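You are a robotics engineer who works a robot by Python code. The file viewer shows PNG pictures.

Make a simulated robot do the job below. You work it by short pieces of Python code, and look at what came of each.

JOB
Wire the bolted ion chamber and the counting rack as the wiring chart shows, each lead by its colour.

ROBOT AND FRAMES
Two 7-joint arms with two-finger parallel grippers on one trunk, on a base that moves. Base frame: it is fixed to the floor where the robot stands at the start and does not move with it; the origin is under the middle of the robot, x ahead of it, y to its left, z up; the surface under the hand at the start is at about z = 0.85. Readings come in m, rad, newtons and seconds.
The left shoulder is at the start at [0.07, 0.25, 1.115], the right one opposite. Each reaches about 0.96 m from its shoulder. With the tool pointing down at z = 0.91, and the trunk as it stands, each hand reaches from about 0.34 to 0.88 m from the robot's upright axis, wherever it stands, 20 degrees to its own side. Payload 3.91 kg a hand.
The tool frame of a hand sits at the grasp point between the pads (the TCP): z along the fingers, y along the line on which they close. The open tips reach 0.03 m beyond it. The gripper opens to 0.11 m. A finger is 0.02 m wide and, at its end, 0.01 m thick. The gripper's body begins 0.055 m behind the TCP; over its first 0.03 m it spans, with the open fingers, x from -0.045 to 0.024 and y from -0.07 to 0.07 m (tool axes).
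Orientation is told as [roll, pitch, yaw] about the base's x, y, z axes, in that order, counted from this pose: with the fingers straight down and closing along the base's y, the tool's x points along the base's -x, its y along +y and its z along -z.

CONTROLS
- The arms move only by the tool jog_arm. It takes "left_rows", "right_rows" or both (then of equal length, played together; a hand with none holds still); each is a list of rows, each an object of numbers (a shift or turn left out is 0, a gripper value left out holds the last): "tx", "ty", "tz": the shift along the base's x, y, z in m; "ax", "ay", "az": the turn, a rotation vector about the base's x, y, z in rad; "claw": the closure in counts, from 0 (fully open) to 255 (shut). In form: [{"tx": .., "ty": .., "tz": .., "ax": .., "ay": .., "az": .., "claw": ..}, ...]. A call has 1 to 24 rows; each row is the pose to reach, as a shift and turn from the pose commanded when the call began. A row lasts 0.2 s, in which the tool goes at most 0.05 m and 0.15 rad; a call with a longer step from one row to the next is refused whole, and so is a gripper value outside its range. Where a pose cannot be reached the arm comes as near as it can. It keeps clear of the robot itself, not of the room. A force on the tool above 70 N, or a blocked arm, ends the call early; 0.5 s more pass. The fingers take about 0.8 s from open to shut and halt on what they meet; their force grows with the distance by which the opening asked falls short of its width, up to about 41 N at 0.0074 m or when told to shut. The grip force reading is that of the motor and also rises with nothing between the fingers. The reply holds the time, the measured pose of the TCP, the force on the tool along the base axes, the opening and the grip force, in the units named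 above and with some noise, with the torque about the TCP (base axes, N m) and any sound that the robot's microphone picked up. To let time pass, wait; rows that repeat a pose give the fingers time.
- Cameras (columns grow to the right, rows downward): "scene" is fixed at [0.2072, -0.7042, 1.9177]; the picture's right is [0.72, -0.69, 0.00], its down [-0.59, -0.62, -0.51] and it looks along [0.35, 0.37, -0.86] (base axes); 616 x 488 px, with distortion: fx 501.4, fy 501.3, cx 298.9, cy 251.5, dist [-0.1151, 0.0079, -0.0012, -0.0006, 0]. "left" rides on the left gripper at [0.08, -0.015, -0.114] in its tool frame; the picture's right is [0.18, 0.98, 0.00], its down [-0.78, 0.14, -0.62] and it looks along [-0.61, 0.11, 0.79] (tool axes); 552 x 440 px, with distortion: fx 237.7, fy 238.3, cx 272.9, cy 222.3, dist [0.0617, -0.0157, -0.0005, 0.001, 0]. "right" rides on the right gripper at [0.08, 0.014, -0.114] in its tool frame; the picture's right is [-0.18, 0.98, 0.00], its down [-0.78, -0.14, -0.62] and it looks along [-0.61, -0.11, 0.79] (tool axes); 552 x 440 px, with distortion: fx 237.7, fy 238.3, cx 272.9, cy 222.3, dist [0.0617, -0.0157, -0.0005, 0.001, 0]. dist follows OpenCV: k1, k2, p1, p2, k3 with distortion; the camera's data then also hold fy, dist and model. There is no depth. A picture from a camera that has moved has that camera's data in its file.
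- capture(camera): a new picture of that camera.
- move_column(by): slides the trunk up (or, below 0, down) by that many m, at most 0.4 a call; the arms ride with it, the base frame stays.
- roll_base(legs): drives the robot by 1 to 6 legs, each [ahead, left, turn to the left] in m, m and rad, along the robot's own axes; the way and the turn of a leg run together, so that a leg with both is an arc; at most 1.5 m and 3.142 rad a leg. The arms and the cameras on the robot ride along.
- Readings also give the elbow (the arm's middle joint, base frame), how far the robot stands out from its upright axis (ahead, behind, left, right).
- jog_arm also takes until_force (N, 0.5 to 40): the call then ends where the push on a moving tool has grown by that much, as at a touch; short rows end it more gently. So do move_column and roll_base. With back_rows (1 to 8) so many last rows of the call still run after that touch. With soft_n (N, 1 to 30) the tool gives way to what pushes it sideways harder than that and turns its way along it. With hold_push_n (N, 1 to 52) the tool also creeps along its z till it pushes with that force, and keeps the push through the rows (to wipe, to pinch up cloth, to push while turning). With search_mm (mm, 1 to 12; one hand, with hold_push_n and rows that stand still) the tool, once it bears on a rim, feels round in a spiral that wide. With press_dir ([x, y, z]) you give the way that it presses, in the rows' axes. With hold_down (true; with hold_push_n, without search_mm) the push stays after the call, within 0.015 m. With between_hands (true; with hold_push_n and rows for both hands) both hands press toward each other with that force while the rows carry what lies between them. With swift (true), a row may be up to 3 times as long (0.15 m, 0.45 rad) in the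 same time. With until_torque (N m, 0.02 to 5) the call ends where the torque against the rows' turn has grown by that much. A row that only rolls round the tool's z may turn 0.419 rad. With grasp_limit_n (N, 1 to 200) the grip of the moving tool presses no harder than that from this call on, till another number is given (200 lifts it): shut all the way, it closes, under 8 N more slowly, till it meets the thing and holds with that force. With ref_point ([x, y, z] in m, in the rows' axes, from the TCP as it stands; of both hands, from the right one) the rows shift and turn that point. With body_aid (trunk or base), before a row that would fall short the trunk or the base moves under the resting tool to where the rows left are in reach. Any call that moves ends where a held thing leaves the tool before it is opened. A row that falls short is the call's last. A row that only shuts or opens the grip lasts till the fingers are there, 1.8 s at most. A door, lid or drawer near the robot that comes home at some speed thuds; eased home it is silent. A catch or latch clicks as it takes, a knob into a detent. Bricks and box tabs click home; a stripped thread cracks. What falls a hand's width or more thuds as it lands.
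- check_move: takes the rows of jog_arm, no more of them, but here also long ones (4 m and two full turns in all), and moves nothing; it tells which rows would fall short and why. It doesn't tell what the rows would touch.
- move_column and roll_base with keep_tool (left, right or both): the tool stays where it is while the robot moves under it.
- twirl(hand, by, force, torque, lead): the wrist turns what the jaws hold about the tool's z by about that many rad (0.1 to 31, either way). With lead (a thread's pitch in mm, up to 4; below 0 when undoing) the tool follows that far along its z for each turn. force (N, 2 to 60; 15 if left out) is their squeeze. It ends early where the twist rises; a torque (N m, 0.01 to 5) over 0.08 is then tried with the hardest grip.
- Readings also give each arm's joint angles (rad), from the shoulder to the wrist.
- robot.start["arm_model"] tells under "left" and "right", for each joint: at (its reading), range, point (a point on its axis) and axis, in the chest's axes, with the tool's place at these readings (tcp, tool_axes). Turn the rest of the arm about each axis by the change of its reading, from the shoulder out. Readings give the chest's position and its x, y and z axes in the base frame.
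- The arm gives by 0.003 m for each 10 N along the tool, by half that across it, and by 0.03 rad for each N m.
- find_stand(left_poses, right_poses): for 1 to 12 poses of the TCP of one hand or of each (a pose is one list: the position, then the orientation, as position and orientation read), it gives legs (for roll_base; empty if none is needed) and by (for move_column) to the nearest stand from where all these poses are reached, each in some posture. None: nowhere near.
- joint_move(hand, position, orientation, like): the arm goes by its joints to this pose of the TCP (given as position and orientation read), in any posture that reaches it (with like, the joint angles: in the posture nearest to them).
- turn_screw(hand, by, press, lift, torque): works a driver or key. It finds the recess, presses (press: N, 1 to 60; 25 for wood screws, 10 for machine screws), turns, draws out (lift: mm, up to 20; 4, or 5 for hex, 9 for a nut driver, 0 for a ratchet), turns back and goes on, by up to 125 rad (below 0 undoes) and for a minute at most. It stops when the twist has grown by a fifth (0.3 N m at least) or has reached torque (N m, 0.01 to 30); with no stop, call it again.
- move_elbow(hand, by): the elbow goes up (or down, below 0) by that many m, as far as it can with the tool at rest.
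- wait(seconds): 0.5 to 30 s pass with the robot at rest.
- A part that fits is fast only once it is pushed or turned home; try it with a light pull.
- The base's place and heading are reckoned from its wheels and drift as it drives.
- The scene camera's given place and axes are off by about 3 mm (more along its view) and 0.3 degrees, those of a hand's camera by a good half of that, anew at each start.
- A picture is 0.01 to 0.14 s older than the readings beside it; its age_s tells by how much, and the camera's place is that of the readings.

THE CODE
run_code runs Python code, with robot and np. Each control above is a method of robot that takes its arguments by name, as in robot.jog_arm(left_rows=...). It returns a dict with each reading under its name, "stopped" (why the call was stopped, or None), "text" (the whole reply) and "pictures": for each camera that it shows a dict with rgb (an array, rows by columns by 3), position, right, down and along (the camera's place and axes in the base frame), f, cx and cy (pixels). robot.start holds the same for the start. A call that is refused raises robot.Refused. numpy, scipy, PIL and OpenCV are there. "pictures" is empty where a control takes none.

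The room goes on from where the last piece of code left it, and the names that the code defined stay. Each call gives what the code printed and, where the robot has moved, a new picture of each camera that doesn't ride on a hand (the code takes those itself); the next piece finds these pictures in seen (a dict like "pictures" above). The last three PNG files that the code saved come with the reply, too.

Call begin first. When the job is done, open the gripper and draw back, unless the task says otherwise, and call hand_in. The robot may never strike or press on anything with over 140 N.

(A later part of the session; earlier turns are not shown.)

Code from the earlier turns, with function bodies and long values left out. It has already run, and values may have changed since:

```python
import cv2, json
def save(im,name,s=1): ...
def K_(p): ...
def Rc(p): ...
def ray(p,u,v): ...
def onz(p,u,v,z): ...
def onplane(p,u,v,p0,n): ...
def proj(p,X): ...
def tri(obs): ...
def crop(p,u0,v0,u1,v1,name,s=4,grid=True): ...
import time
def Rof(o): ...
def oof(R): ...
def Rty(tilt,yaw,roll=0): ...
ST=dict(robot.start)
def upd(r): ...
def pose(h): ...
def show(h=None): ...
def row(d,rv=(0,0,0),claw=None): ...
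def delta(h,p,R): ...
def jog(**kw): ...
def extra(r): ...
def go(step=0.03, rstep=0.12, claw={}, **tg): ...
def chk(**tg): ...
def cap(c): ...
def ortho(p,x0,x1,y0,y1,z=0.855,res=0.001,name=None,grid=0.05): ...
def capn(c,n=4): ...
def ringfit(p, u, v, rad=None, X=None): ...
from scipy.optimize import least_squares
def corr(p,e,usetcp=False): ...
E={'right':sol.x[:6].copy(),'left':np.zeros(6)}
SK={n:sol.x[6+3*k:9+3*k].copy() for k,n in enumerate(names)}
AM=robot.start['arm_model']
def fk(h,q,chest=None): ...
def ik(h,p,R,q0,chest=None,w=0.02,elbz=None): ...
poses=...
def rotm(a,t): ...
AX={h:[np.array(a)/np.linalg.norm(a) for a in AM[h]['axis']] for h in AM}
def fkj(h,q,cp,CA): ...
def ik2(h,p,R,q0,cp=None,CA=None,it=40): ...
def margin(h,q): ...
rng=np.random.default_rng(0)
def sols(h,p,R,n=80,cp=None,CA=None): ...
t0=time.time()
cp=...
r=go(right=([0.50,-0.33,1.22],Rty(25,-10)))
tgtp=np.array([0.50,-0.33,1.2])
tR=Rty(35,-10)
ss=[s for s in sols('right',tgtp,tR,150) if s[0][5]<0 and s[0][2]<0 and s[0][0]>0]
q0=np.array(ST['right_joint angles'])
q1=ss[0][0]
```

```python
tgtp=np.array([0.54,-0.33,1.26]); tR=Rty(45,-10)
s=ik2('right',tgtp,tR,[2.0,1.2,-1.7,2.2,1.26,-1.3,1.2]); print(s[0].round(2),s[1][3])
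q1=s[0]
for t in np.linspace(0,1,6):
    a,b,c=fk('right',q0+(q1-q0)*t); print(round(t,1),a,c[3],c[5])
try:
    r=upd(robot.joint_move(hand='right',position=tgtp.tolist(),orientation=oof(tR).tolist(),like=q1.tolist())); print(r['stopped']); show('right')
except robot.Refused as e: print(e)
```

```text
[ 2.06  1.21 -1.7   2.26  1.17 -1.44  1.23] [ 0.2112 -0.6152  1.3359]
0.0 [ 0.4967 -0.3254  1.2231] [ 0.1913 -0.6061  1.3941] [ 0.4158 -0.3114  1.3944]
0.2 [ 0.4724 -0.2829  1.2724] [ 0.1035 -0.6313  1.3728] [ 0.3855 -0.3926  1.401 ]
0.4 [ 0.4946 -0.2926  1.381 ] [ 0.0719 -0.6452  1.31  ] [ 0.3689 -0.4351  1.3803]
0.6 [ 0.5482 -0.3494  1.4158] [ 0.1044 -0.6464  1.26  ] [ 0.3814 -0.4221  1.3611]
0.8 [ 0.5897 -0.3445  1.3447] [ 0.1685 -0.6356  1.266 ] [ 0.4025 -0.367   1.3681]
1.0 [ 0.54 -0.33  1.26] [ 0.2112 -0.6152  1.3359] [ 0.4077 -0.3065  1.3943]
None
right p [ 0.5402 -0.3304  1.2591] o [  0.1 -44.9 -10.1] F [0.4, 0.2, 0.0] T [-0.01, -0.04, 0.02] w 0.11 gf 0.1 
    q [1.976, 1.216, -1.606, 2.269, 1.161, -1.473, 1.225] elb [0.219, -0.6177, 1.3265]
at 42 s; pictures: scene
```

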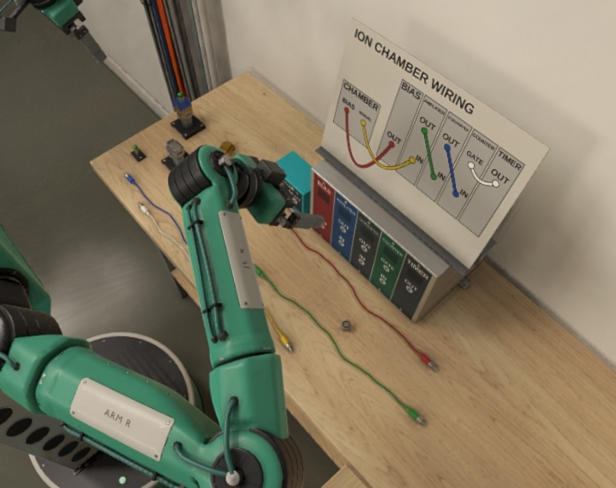

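```python
r=go(right=([0.61,-0.28,1.0],Rty(28,-2)),claw={'right':255}); show('right')
r=go(right=([0.61,-0.28,0.90],Rty(28,-2))); show('right')
r=jog(right_rows=[row([0,0,-0.002*(i+1)]) for i in range(14)],until_force=3); print(r['text'][:200]); show('right')
T0=cap('right')
r=jog(right_rows=[row([0,0,0.01]),row([0,0,0.02]),row([0,0,0.03])]); show('right')
save(T0['rgb'][::-1,::-1],'a.png',2)
```

```text
SHORT right [ 0.0009 -0.0032 -0.0025] [-0.0008  0.0033 -0.0024] .597, 0.977, -1.845, 1.988, 1.004, -1.121, 1.216]
right_elbow: [0.3099, -0.5667, 1.2565]
right joints allow a turn about the tool's z of: [1.92, -4.538]
trunk travel left (down, up): [-0.7, 0.24]
robot x, y, heading: [0.0021, -0.0038, 0.002]
stands out: [0.632, 0.29, 0.609, 0.649]
chest position: [0.0051, 0.0008, 1.2578]
chest axes: [[1.0, 0.0, -0.0035], [0.0, 1.0, 0.0002], [0.0035, -0.0002, 1.0]]
right p [ 0.6091 -0.2768  1.0025] o [  0.1 -28.2  -1.9] F [-0.3, 0.1, -0.4] T [0.01, -0.01, -0.03] w 0.0001 gf 28.6 
    q [1.597, 0.977, -1.845, 1.988, 1.004, -1.121, 1.216] elb [0.3099, -0.5667, 1.2565]
right p [ 0.6104 -0.2828  0.8975] o [  0.  -28.   -1.9] F [-0.6, 0.2, 0.1] T [-0.01, -0.02, -0.02] w 0.0001 gf 28.4 
    q [1.445, 0.927, -1.916, 1.887, 0.827, -0.981, 1.304] elb [0.3238, -0.5585, 1.2126]
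STOPPED: stopped in row 11 (right hand): the force on the tool changed by as much as was asked; the commanded pose now lies on the row's line, as far along as the tool got
time_s: 48.9
left_position: [0.4772, 0.2041, 1.3297]
left_orientation: [-0.004, -0.262, -0.003]
left_ft_force: [-0.5, -0.2, 0.0]
left_wrist_torque: [0.02, 0.03, -0.03]
left_width: 0.1096
left_finger_f
right p [ 0.6112 -0.2828  0.8811] o [  0.  -28.   -1.9] F [-1.5, -1.1, 1.4] T [-0.06, 0.04, 0.02] w 0.0001 gf 27.8 
    q [1.412, 0.915, -1.915, 1.861, 0.801, -0.962, 1.312] elb [0.3278, -0.5533, 1.2053]
right p [ 0.6122 -0.2846  0.9102] o [  0.  -28.2  -1.9] F [-0.9, -0.2, 0.0] T [0.01, -0.03, 0.03] w 0.0001 gf 28.7 
    q [1.452, 0.937, -1.892, 1.897, 0.852, -1.0, 1.278] elb [0.319, -0.5595, 1.2146]
at 50 s; pictures: scene, a.png
```

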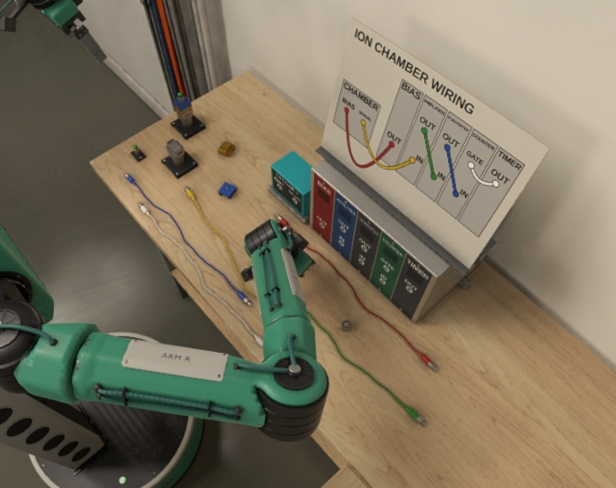

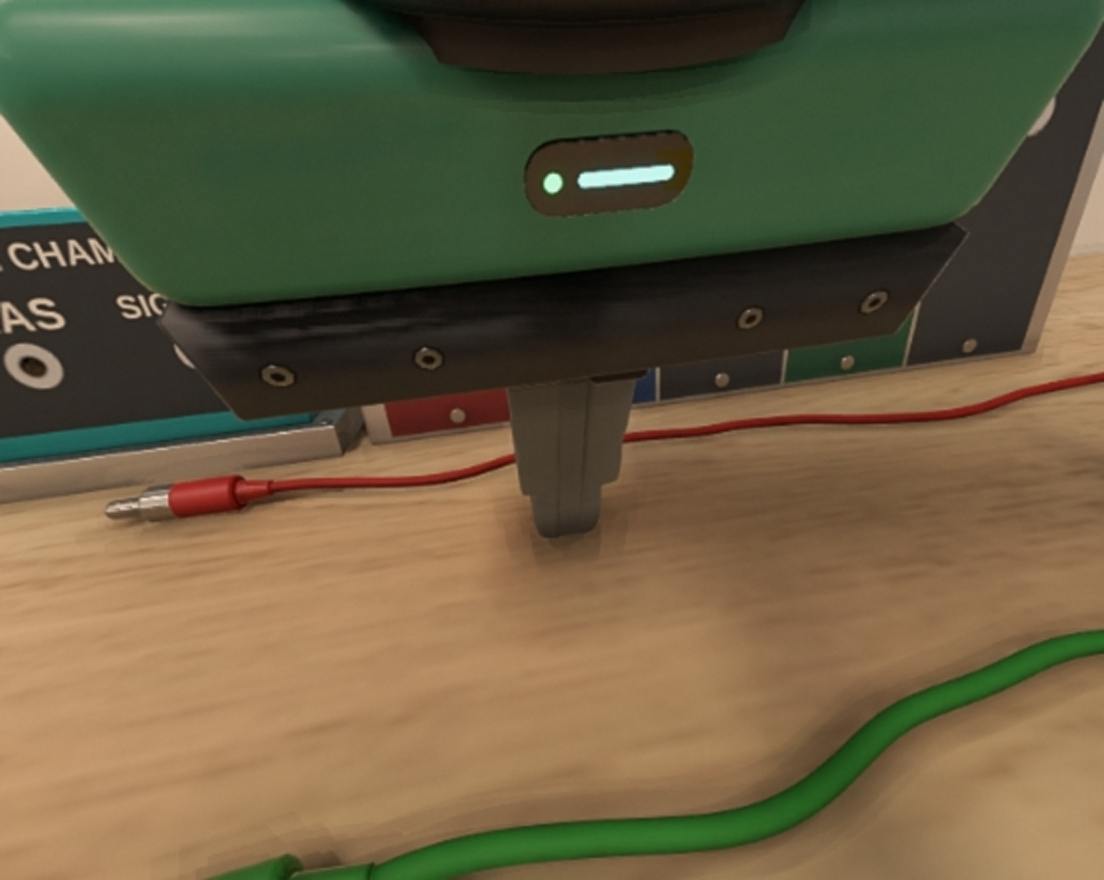

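```python
def capc(h='right'):
    upd(robot.wait(seconds=0.5)); return corr(cap(h),E[h])
def fine(h,p,R,tol=0.0006,n=3):
    for i in range(n):
        upd(robot.wait(seconds=0.5)); d,rv=delta(h,p,R)
        if np.linalg.norm(d)<tol and np.linalg.norm(rv)<0.005: break
        k=max(1,int(np.ceil(max(np.linalg.norm(d)/0.01,np.linalg.norm(rv)/0.05))))
        r=jog(**{h+'_rows':[row(d*(j+1)/k,rv*(j+1)/k) for j in range(k)]})
    return delta(h,p,R)
T0c=corr(T0,E['right'])
for u,v in [(10,499),(200,476),(338,456),(372,443)]: print(onz(T0c,551-u/2,439-v/2,0.85))
go(right=([0.64,-0.175,0.95],Rty(28,-2)))
go(right=([0.678,-0.175,0.915],Rty(28,-2)),step=0.015); print(fine('right',[0.681,-0.175,0.91],Rty(28,-2))); show('right')
p=capc(); save(p['rgb'][::-1,::-1],'a.png',2)
```

```text
[ 0.7178 -0.0578  0.85  ]
[ 0.7109 -0.1332  0.85  ]
[ 0.7094 -0.1914  0.85  ]
[ 0.7191 -0.2052  0.85  ]
(array([-0.0001,  0.0007,  0.0002]), array([-0.0061,  0.0025, -0.0012]))
right p [ 0.6811 -0.1757  0.9098] o [  0.4 -28.1  -2.1] F [-0.1, -0.3, -0.2] T [0.01, 0.0, -0.01] w 0.0001 gf 28.1 
    q [1.442, 0.628, -1.836, 1.658, 0.923, -1.056, 1.316] elb [0.4039, -0.4697, 1.2026]
at 57 s; pictures: scene, a.png
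```

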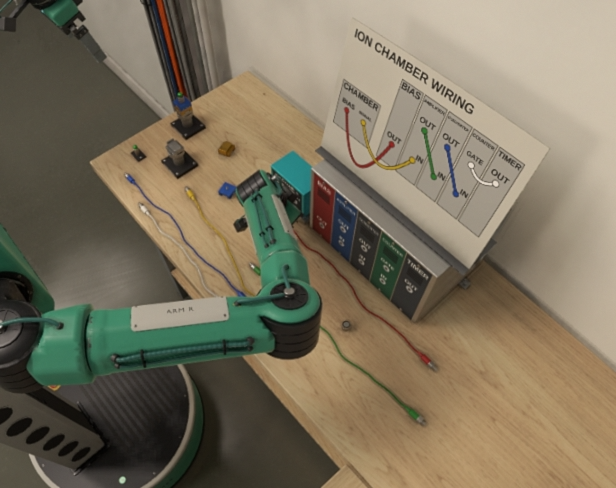

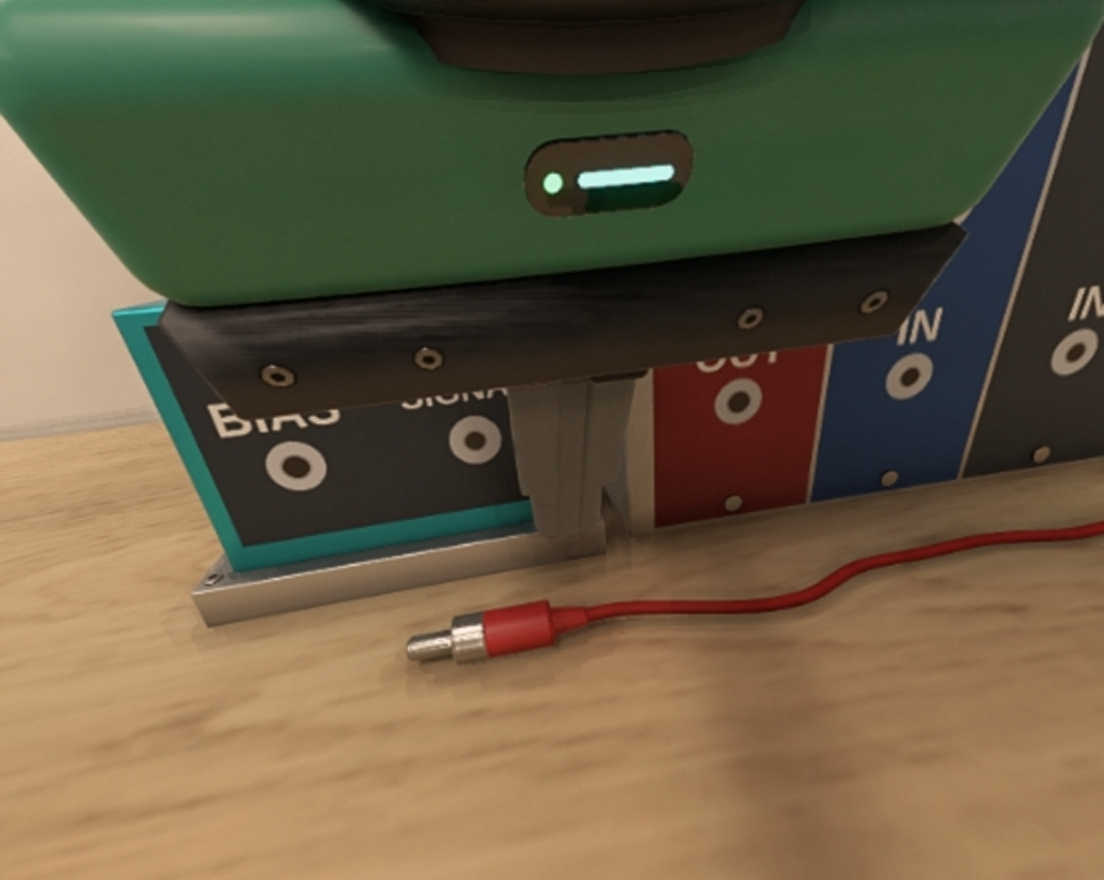

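```python
fine('right',[0.6815,-0.167,0.905],Rty(28,-2))
d=np.array([0,0,0.8825-pose('right')[0][2]])
r=jog(right_rows=[row(d*(i+1)/6) for i in range(6)],until_force=4); show('right')
if not r['stopped']:
    r=jog(right_rows=[row([-0.005*(i+1),0,0]) for i in range(13)],until_force=6); show('right')
    p=capc(); save(p['rgb'][::-1,::-1],'a.png',2)
    r=jog(right_rows=[row([0.006,0,0]),row([0.012,0,0.004]),row([0.016,0,0.02]),row([0.016,0,0.04]),row([0.01,0,0.07])])
p=capc(); save(p['rgb'][::-1,::-1],'b.png',2)
```

```text
right p [ 0.6825 -0.1669  0.8816] o [ -0.2 -27.7  -1.8] F [0.5, -0.4, -0.3] T [0.0, -0.02, 0.0] w 0.0001 gf 28.6 
    q [1.4, 0.588, -1.854, 1.607, 0.895, -1.031, 1.333] elb [0.4118, -0.4543, 1.187]
right p [ 0.6164 -0.1653  0.8828] o [ -0.2 -27.7  -1.8] F [0.6, -0.1, 0.3] T [-0.02, 0.01, 0.01] w 0.0001 gf 28.7 
    q [1.389, 0.66, -1.88, 1.82, 0.791, -1.11, 1.48] elb [0.3927, -0.4804, 1.1857]
at 69 s; pictures: scene, a.png, b.png
```

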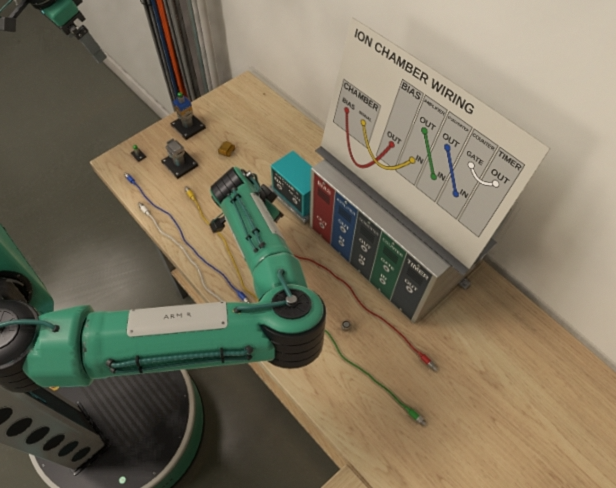

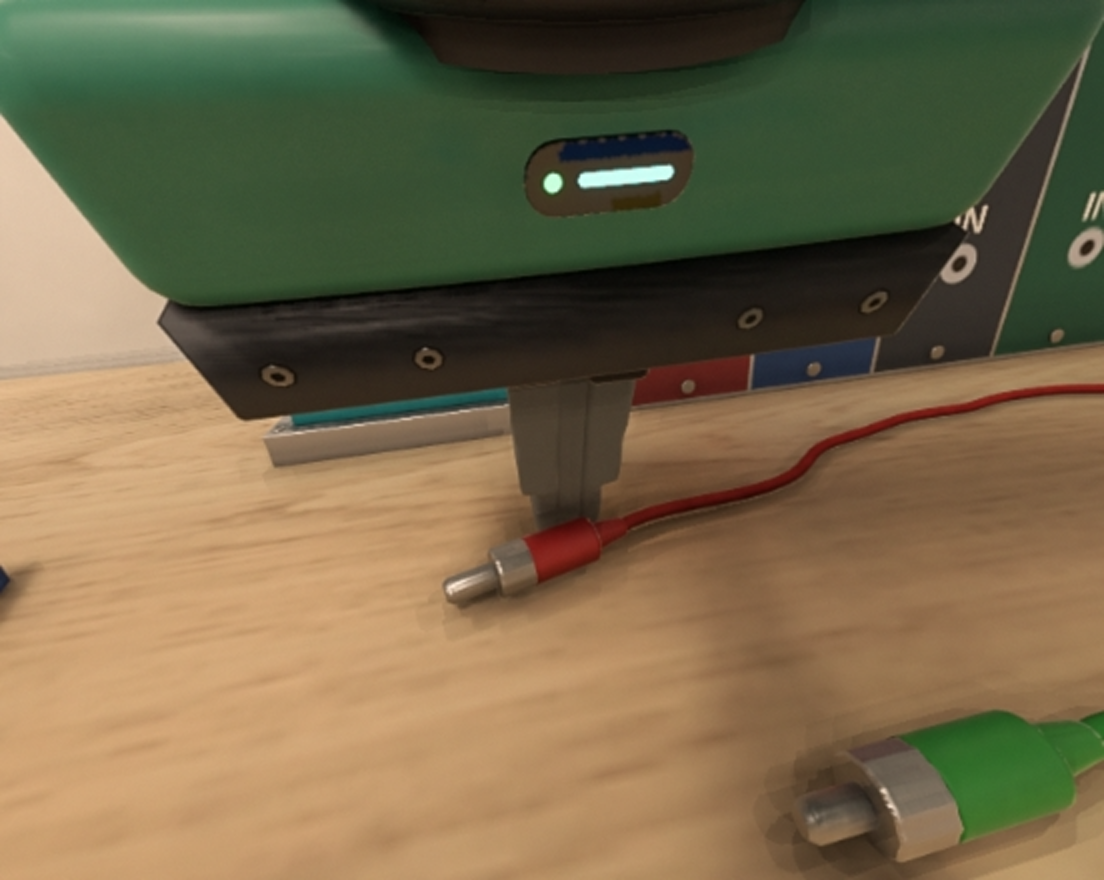

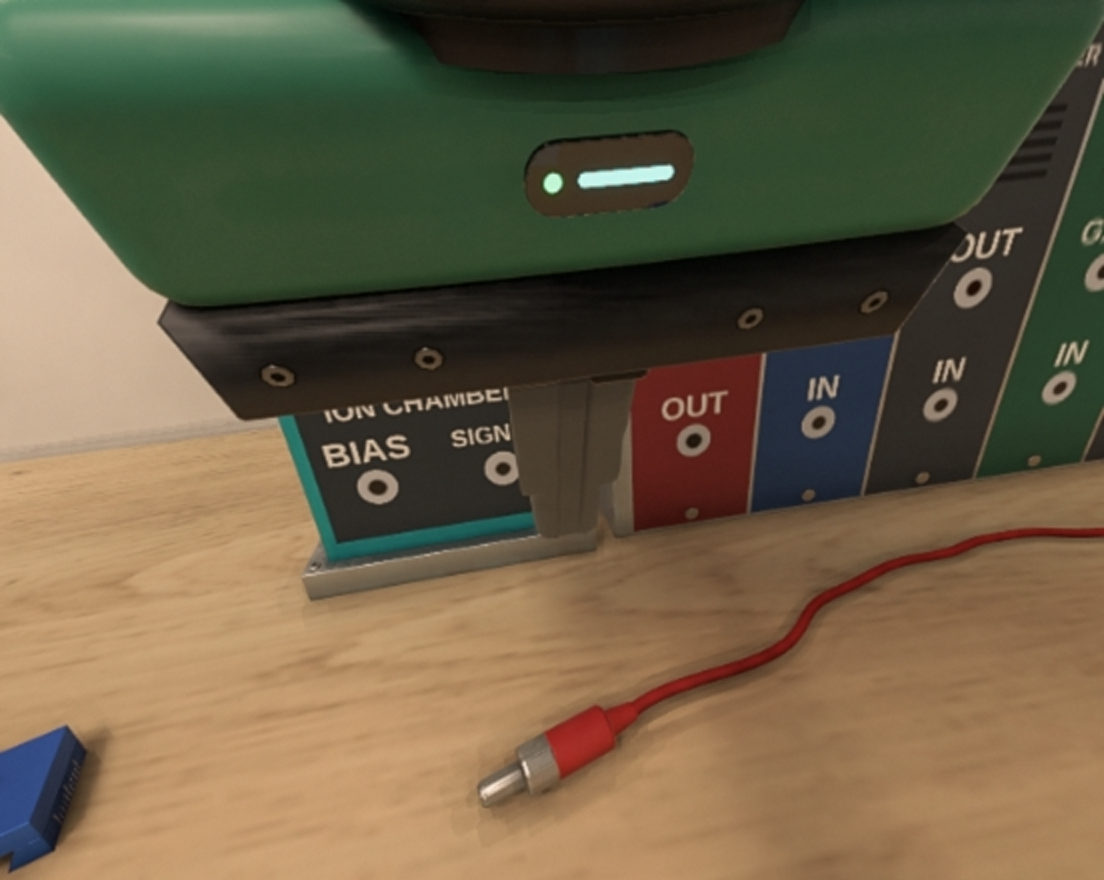

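```python
def cl(w): return 255*(1-w/0.11)
go(right=([0.60,-0.35,1.02],Rty(28,-20)),claw={'right':cl(0.036)})
go(right=([0.625,-0.62,0.98],Rty(28,-70))); show('right')
go(right=([0.635,-0.635,0.93],Rty(28,-70))); show('right')
p=capc(); save(p['rgb'][::-1,::-1],'a.png',2)
_=ortho(p,0.60,0.70,-0.70,-0.57,z=0.857,res=0.00015,grid=0.01,name='b.png')
```

```text
right p [ 0.6247 -0.6223  0.9819] o [ -0.1 -28.  -69.8] F [-0.9, 0.3, -0.3] T [0.03, 0.0, 0.01] w 0.0358 gf 0.1 
    q [1.536, 1.18, -1.801, 1.443, 1.084, -1.297, 1.62] elb [0.2375, -0.611, 1.2451]
right p [ 0.6363 -0.637   0.9281] o [ -0.1 -28.  -70.3] F [0.2, -0.3, -0.1] T [0.02, 0.02, 0.04] w 0.0358 gf 0.1 
    q [1.436, 1.124, -1.801, 1.326, 1.077, -1.192, 1.625] elb [0.2557, -0.602, 1.2261]
at 76 s; pictures: scene, a.png, b.png
```

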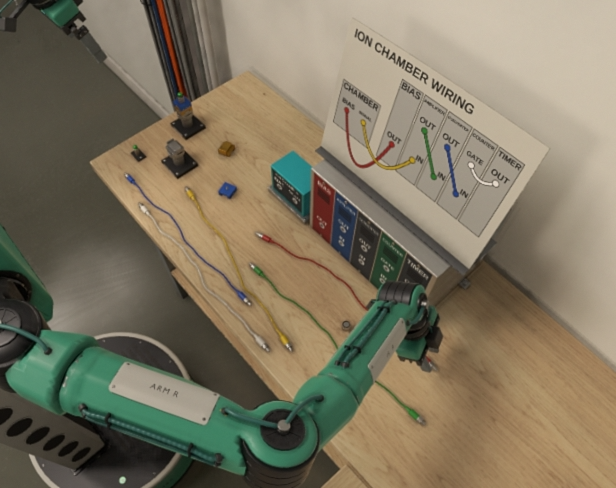

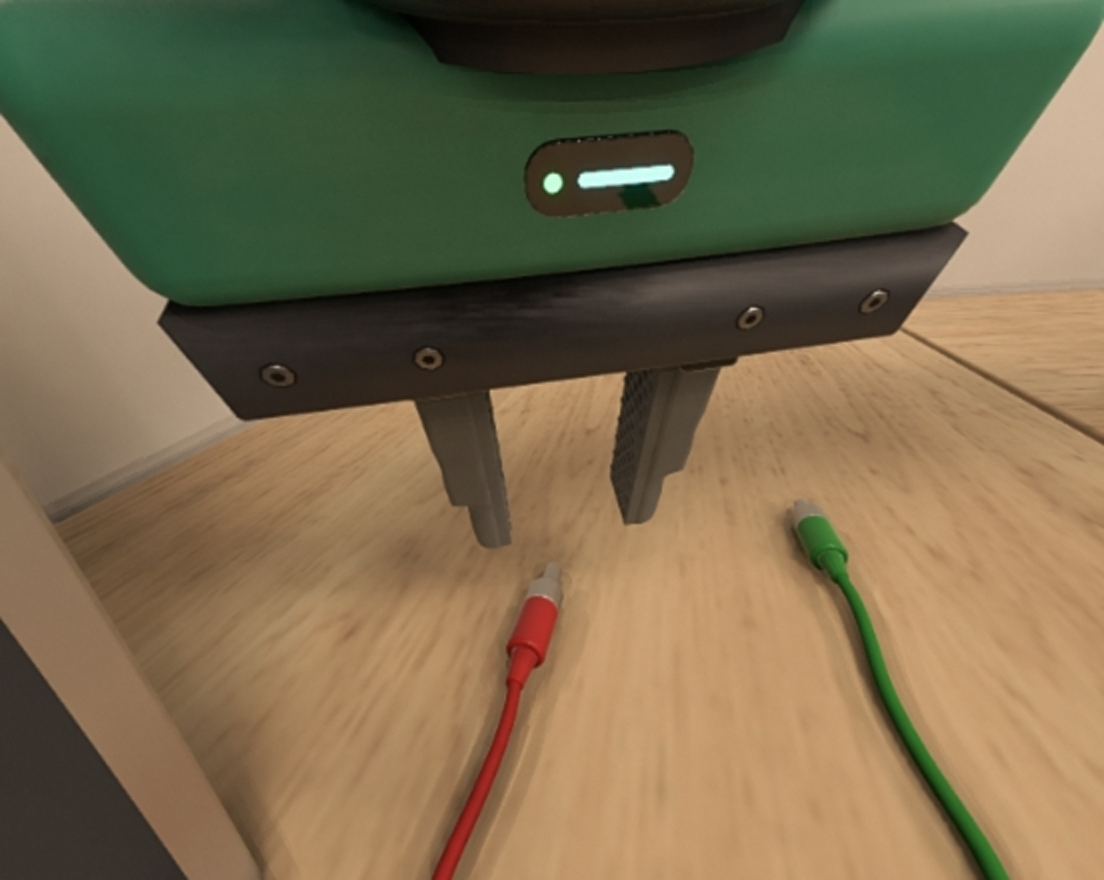

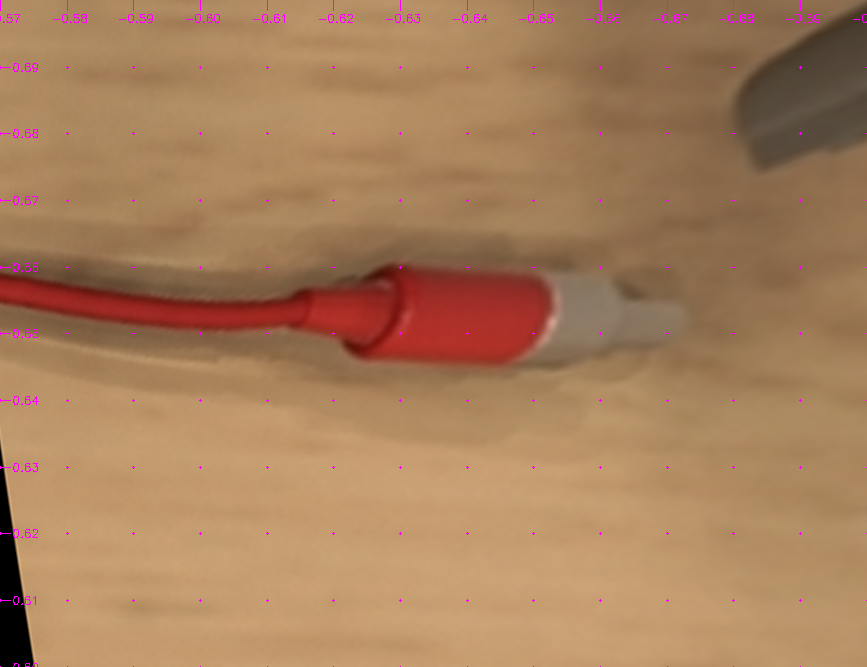

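```python
TILT=28
def dirv(yaw): return np.array([np.cos(np.radians(yaw)),np.sin(np.radians(yaw)),0])
def pick(c,yaw,w=0.036,z=0.8825,zup=0.915):
    R=Rty(TILT,yaw); t=np.array([c[0],c[1],0])-0.0088*dirv(yaw)
    go(right=(t+[0,0,zup],R),claw={'right':cl(w)},step=0.015); fine('right',t+[0,0,zup],R)
    r=go(right=(t+[0,0,z+0.012],R),step=0.01); fine('right',t+[0,0,z+0.012],R,tol=0.0008,n=1)
    d=t+[0,0,z]-pose('right')[0]
    r=jog(right_rows=[row(d*(i+1)/4) for i in range(4)],until_force=4); show('right')
    return r
def shut(w0=0.036):
    ws=np.linspace(w0,0.012,5)[1:]
    jog(right_rows=[row([0,0,0],claw=cl(w)) for w in ws]+[row([0,0,0],claw=255)]*3,grasp_limit_n=200); show('right')
r=pick((0.640,-0.6355),-76,w=0.058)
p=capc(); save(p['rgb'][::-1,::-1],'a.png',2)
```

```text
right p [ 0.636  -0.6272  0.8826] o [  0.2 -27.9 -76.3] F [-0.3, -0.8, 0.6] T [-0.03, 0.03, 0.02] w 0.058 gf 0.1 
    q [1.372, 1.054, -1.827, 1.255, 1.075, -1.164, 1.759] elb [0.2787, -0.5881, 1.2086]
at 84 s; pictures: scene, a.png
```

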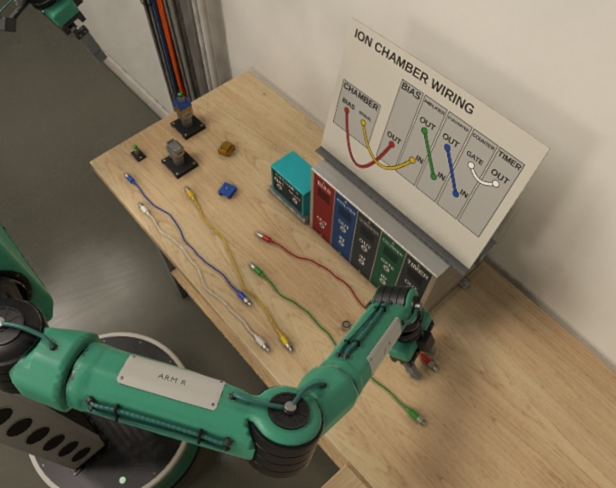

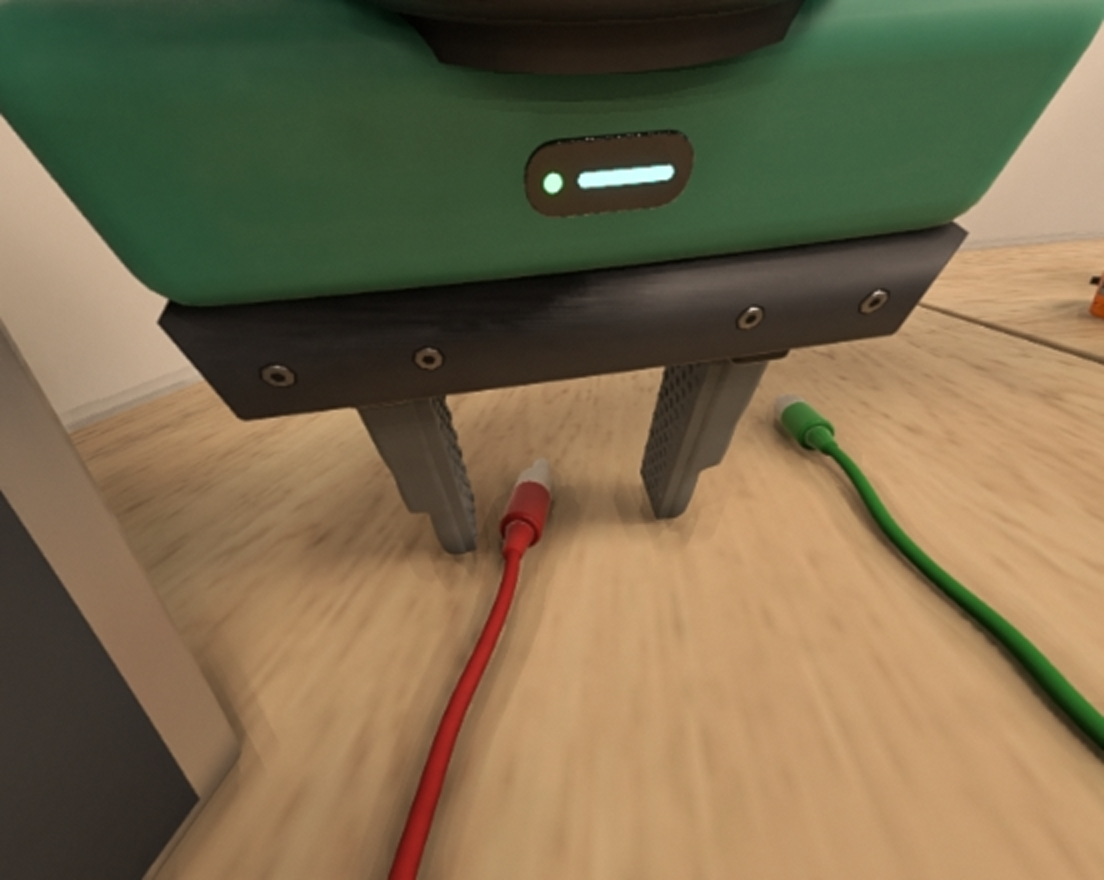

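```python
shut(0.058)
p=capc(); G0=p
def plugpts(sh,d):
    # circles of the plug model: shoulder point sh, unit direction d
    a=np.cross(d,[0,0,1.]); a/=np.linalg.norm(a); b=np.cross(a,d); th=np.linspace(0,2*np.pi,25)
    return [sh+d*s+r*(np.outer(np.cos(th),a)+np.outer(np.sin(th),b)) for s,r in [(0.011,0.0035),(0,0.007),(-0.009,0.007),(-0.030,0.007),(-0.042,0.0027)]]
def overlay(p,curves,box=(225,135,315,235),s=10,name=None,flip=True):
    u0,v0,u1,v1=box; c=crop(p,u0,v0,u1,v1,None,s,grid=False); c2=c.copy()
    for cv_,col in curves:
        uv=(proj(p,cv_)-[u0,v0]+0.5)*s
        cv2.polylines(c2,[np.round(uv*4).astype(np.int32)],False,col,1,cv2.LINE_AA,2)
    o=np.hstack([c[::-1,::-1],c2[::-1,::-1]])
    if name: save(o,name)
    return o
# nominal plug in tool frame
Rn=Rty(TILT,0); DT=Rn.T@np.array([1,0,0.]); SHT=Rn.T@np.array([0.0088+0.021,0,-0.0255])
def held(p,sht=None,dt=None):
    sht=SHT if sht is None else sht; dt=DT if dt is None else dt
    return p['tcp']+p['R']@sht,p['R']@dt
_=overlay(p,[(c,(0,255,255)) for c in plugpts(*held(p))],box=(240,145,300,225),name='a.png')
```

```text
right p [ 0.6356 -0.6272  0.8825] o [  0.1 -27.8 -76.2] F [-0.1, -0.2, -0.5] T [0.01, -0.01, -0.03] w 0.0123 gf 37.9 
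    q [1.37, 1.054, -1.824, 1.253, 1.077, -1.166, 1.758] elb [0.2787, -0.5881, 1.2086]
at 87 s; pictures: scene, a.png
```

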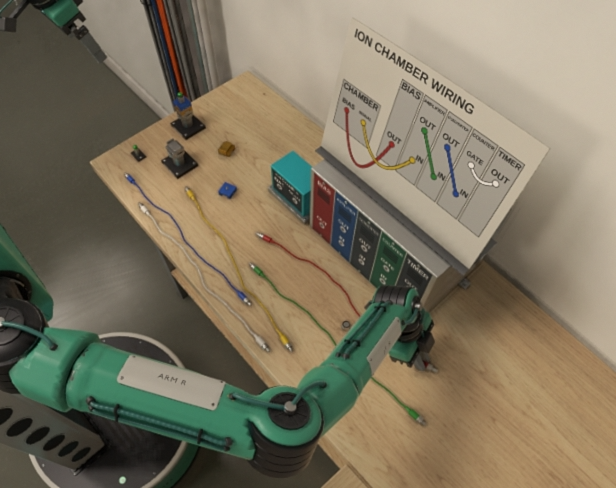

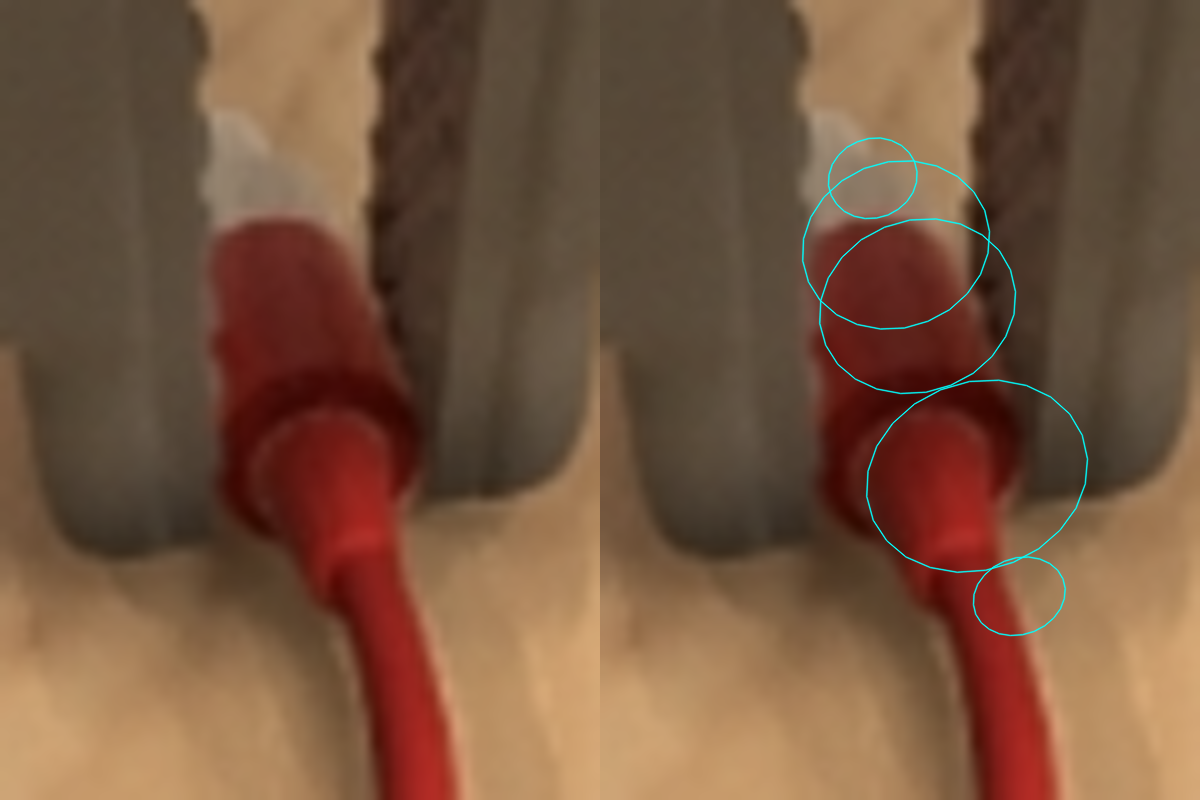

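```python
go(right=([0.63,-0.625,0.93],Rty(28,-76)),step=0.015)
go(right=([0.62,-0.58,1.05],Rty(28,-70)),step=0.025)
go(right=([0.62,-0.48,1.15],Rty(28,-55)),step=0.025); show('right')
p=capc()
_=overlay(p,[(c,(0,255,255)) for c in plugpts(*held(p))],box=(240,145,300,225),name='a.png')
print(chk(left=([0.50,-0.02,1.10],Rty(35,-55))))
go(left=([0.50,-0.02,1.10],Rty(35,-55))); show('left')
q=capc('left'); save(q['rgb'][::-1,::-1],'b.png',2)
```

```text
right p [ 0.6212 -0.4811  1.1496] o [  0.  -27.7 -55. ] F [-0.1, -0.7, -1.1] T [0.0, 0.0, -0.03] w 0.0123 gf 38.5 
    q [1.799, 1.133, -1.689, 1.749, 1.196, -1.634, 1.543] elb [0.2534, -0.604, 1.2945]
every row is in reach
left p [ 0.4999 -0.02    1.1006] o [  0.  -35.1 -54.9] F [-0.6, 0.0, -0.2] T [0.01, 0.02, -0.01] w 0.1096 gf 0.1 
    q [1.663, 0.543, -1.658, 2.143, -1.943, 1.019, -2.372] elb [0.4216, 0.4405, 1.2832]
at 96 s; pictures: scene, a.png, b.png
```

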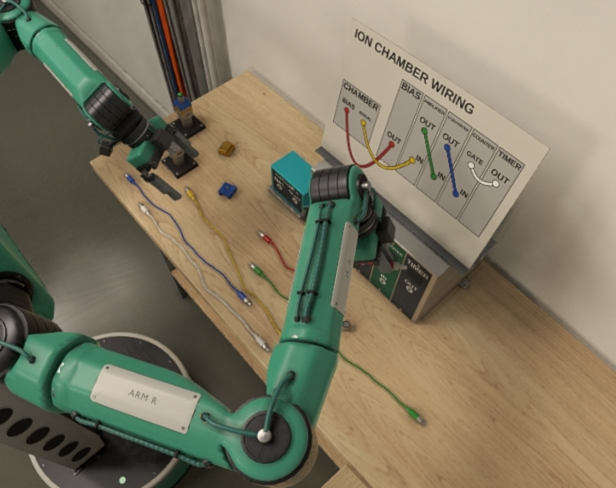

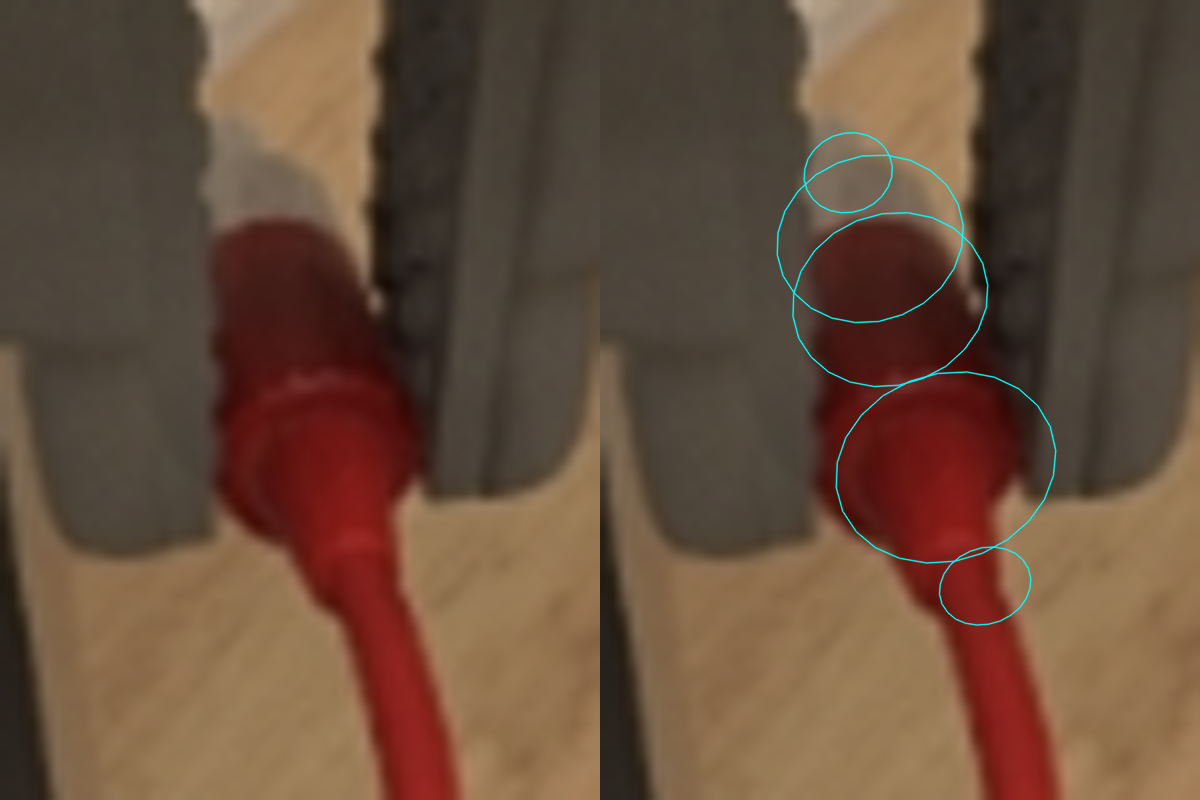

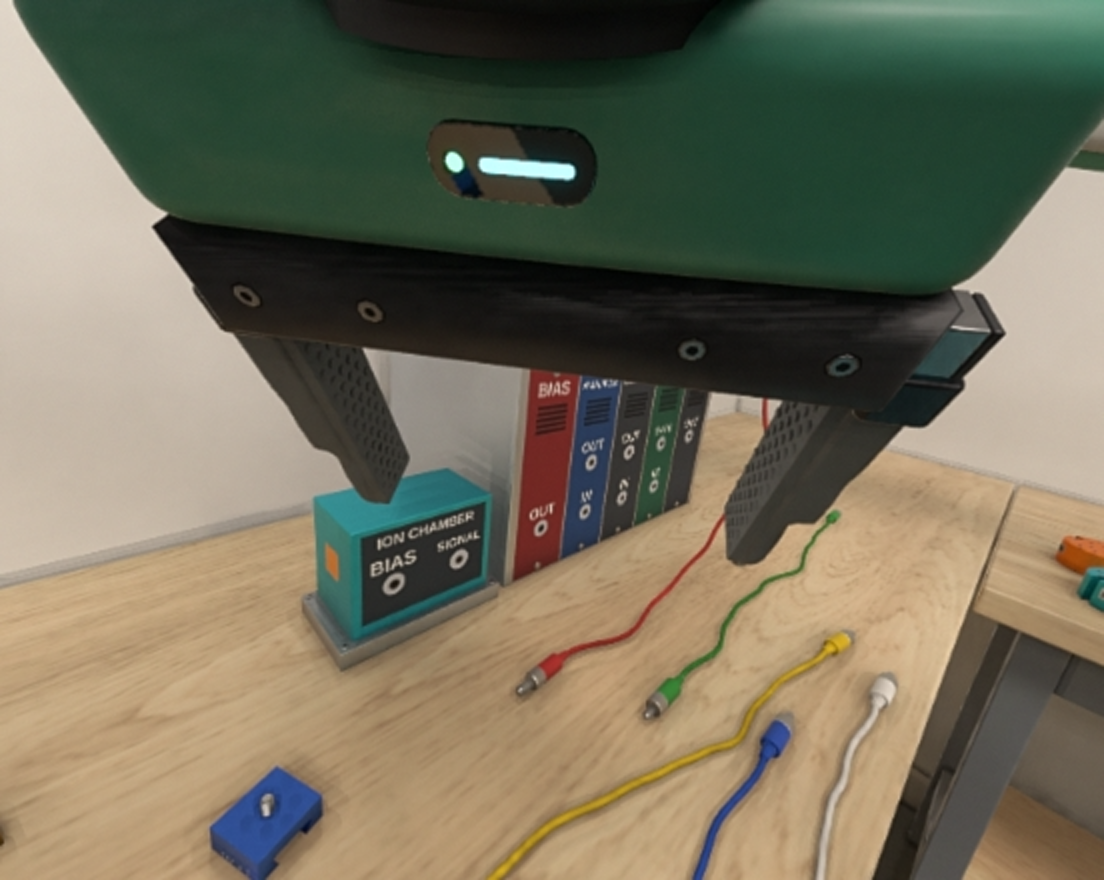

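```python
go(left=([0.47,0.02,1.12],Rty(35,-55)),claw={'left':255})
YAW=-2.2; RI=Rty(TILT,YAW); N=dirv(YAW)
go(right=([0.63,-0.29,1.15],RI),step=0.02,rstep=0.08)
q1=capc('left')
go(right=([0.645,-0.25,1.04],RI),step=0.02)
q2=capc('left')
go(right=([0.65,-0.25,0.94],RI),step=0.02)
q3=capc('left'); p=capc(); show('right')
def fl(p): return p['rgb'][::-1,::-1]
save(np.vstack([np.hstack([fl(q1),fl(q2)]),np.hstack([fl(q3),fl(p)])]),'a.png')
```

```text
right p [ 0.6504 -0.2489  0.9392] o [  0.2 -28.2  -2.2] F [-0.5, 0.0, 0.0] T [0.01, 0.0, 0.01] w 0.0123 gf 37.9 
    q [1.45, 0.841, -1.782, 1.815, 0.932, -1.082, 1.225] elb [0.351, -0.5339, 1.2105]
at 105 s; pictures: scene, a.png
```

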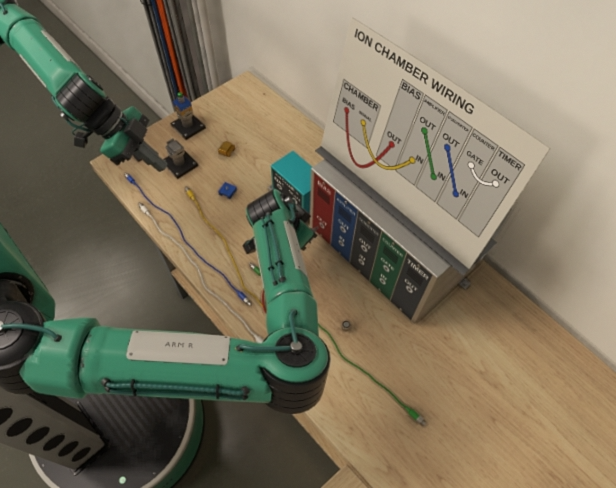

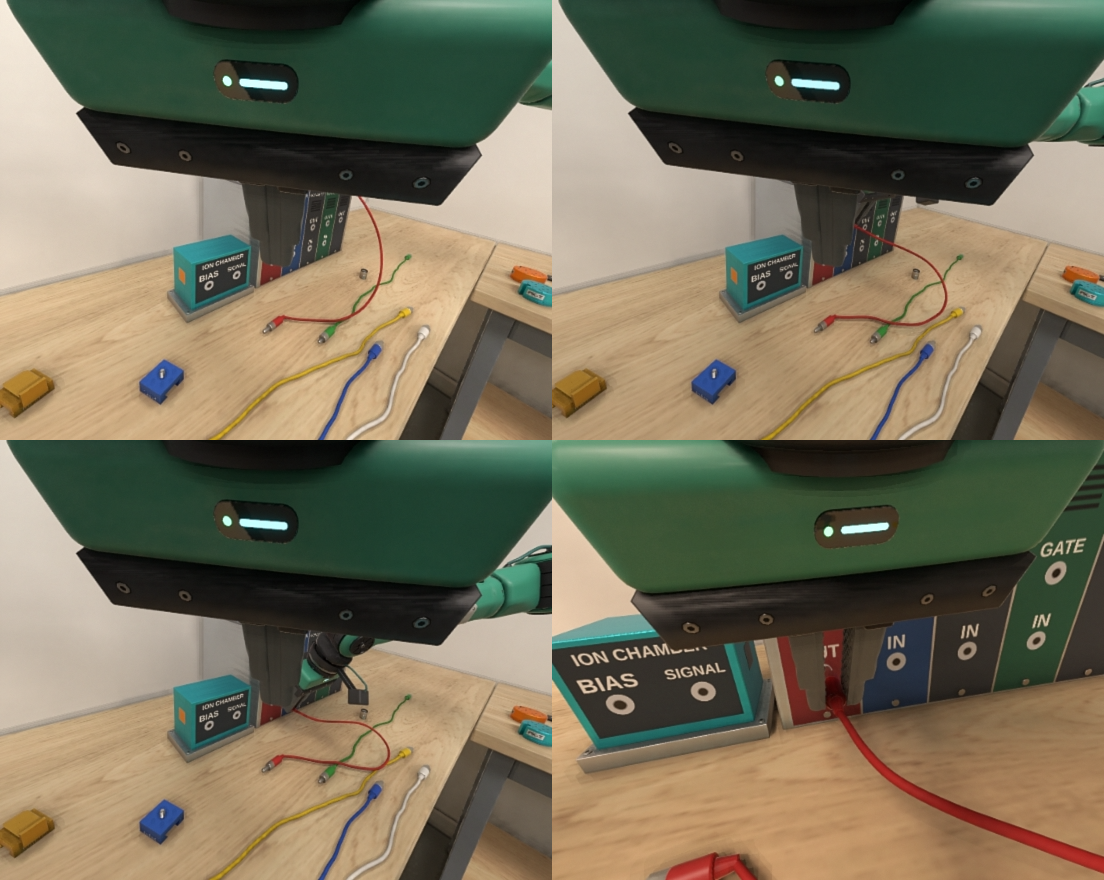

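```python
A_=np.array([-N[1],N[0],0])  # along the face, to the left
c0=np.mean([SK[n] for n in ['AI','VI','CI','AO','VO','CG']],0)
SM={}
for n,(k,up) in dict(BO=(2,0),AI=(1,0),VI=(0,0),CI=(-1,0),AO=(1,1),VO=(0,1),CG=(-1,1),TO=(-2,1)).items():
    SM[n]=c0+A_*0.068*k+[0,0,0.06*up-0.03]
cc=(SK['CB']+SK['CS'])/2; SM['CB']=cc+A_*0.03; SM['CS']=cc-A_*0.03
for n in SM: print(n,SM[n],SM[n]-SK[n])
def ringcurve(X,r): 
    th=np.linspace(0,2*np.pi,33); return X+r*(np.outer(np.cos(th),A_)+np.outer(np.sin(th),[0,0,1]))
RR=0.0088
def locate(p,skip=(),verbose=True):
    obs=[]
    for n,X in SM.items():
        if n in skip: continue
        if (X-p['position'])@p['along']<0.03: continue
        uv=proj(p,X)[0]
        if not(14<uv[0]<538 and 14<uv[1]<426): continue
        el=cv2.fitEllipse(proj(p,ringcurve(X,RR)).astype(np.float32)); off=np.array(el[0])-uv
        try: f=ringfit(p,*uv)
        except Exception: f=None
        if f is None or abs(f[4]-1)>0.02 or np.hypot(f[0]-uv[0],f[1]-uv[1])>7 or abs(f[3]/max(el[1])-1)>0.15 or abs(f[2]/min(el[1])-1)>0.15: continue
        obs.append((n,np.array(f[:2])-off,f[3]/max(el[1])))
    def res(e):
        q=corr(p,e); return np.r_[np.ravel([(proj(q,SM[n])[0]-uv)/0.25 for n,uv,_ in obs]),e[:3]/0.003,e[3:]/0.004]
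    s=least_squares(res,np.zeros(6),x_scale=0.001); q=corr(p,s.x)
    if verbose: print('loc',[(n,round(k,2)) for n,_,k in obs],'shift',q['position']-p['position'],'rot',np.degrees(s.x[3:]).round(2),'res',(s.fun[:-6]*0.25).round(1))
    return q
pl=locate(p,skip=('BO',))
crop(p['rgb'][::-1,::-1],251,204,311,294,'a.png',12,grid=False)
print(p['rgb'].shape)
# finger check with nominal mount
for v in [T0,G0]:
    print(551-proj(v,v['tcp']+v['R']@np.array([0.01,0,0.03]))[0][0],439-proj(v,v['tcp']+v['R']@np.array([0.01,0,0.03]))[0][1])
crop(T0['rgb'][::-1,::-1],251,204,311,294,'b.png',12)
```

```text
BO [ 0.7147 -0.2489  0.9025] [ 0.0005 -0.0006 -0.0008]
AI [ 0.7121 -0.3169  0.9025] [-0.0003 -0.0001 -0.    ]
VI [ 0.7095 -0.3848  0.9025] [-0.0002 -0.0003 -0.0001]
CI [ 0.7068 -0.4528  0.9025] [0.0003 0.     0.0001]
AO [ 0.7121 -0.3169  0.9625] [-0.0008  0.0002  0.0002]
VO [ 0.7095 -0.3848  0.9625] [ 0.0006  0.     -0.0002]
CG [ 0.7068 -0.4528  0.9625] [0.0003 0.0002 0.    ]
TO [ 0.7042 -0.5207  0.9625] [0.0008 0.0001 0.0003]
CB [ 0.7211 -0.0898  0.9029] [-0.0002 -0.0001  0.    ]
CS [ 0.7188 -0.1497  0.9029] [ 0.0002  0.0001 -0.    ]
loc [('AI', 1.05), ('VI', 1.03), ('CI', 1.03), ('CG', 1.04), ('CB', 1.05), ('CS', 1.05)] shift [ 0.0016 -0.0003 -0.    ] rot [ 0.09 -0.05 -0.07] res [-0.1 -0.2 -0.1 -0.1  0.   0.   0.1  0.1 -0.1  0.   0.1  0.1]
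(440, 552, 3)
281.6611669441416 267.227043763953
288.26880841313243 264.8542611390218
at 105 s; pictures: a.png, b.png
```

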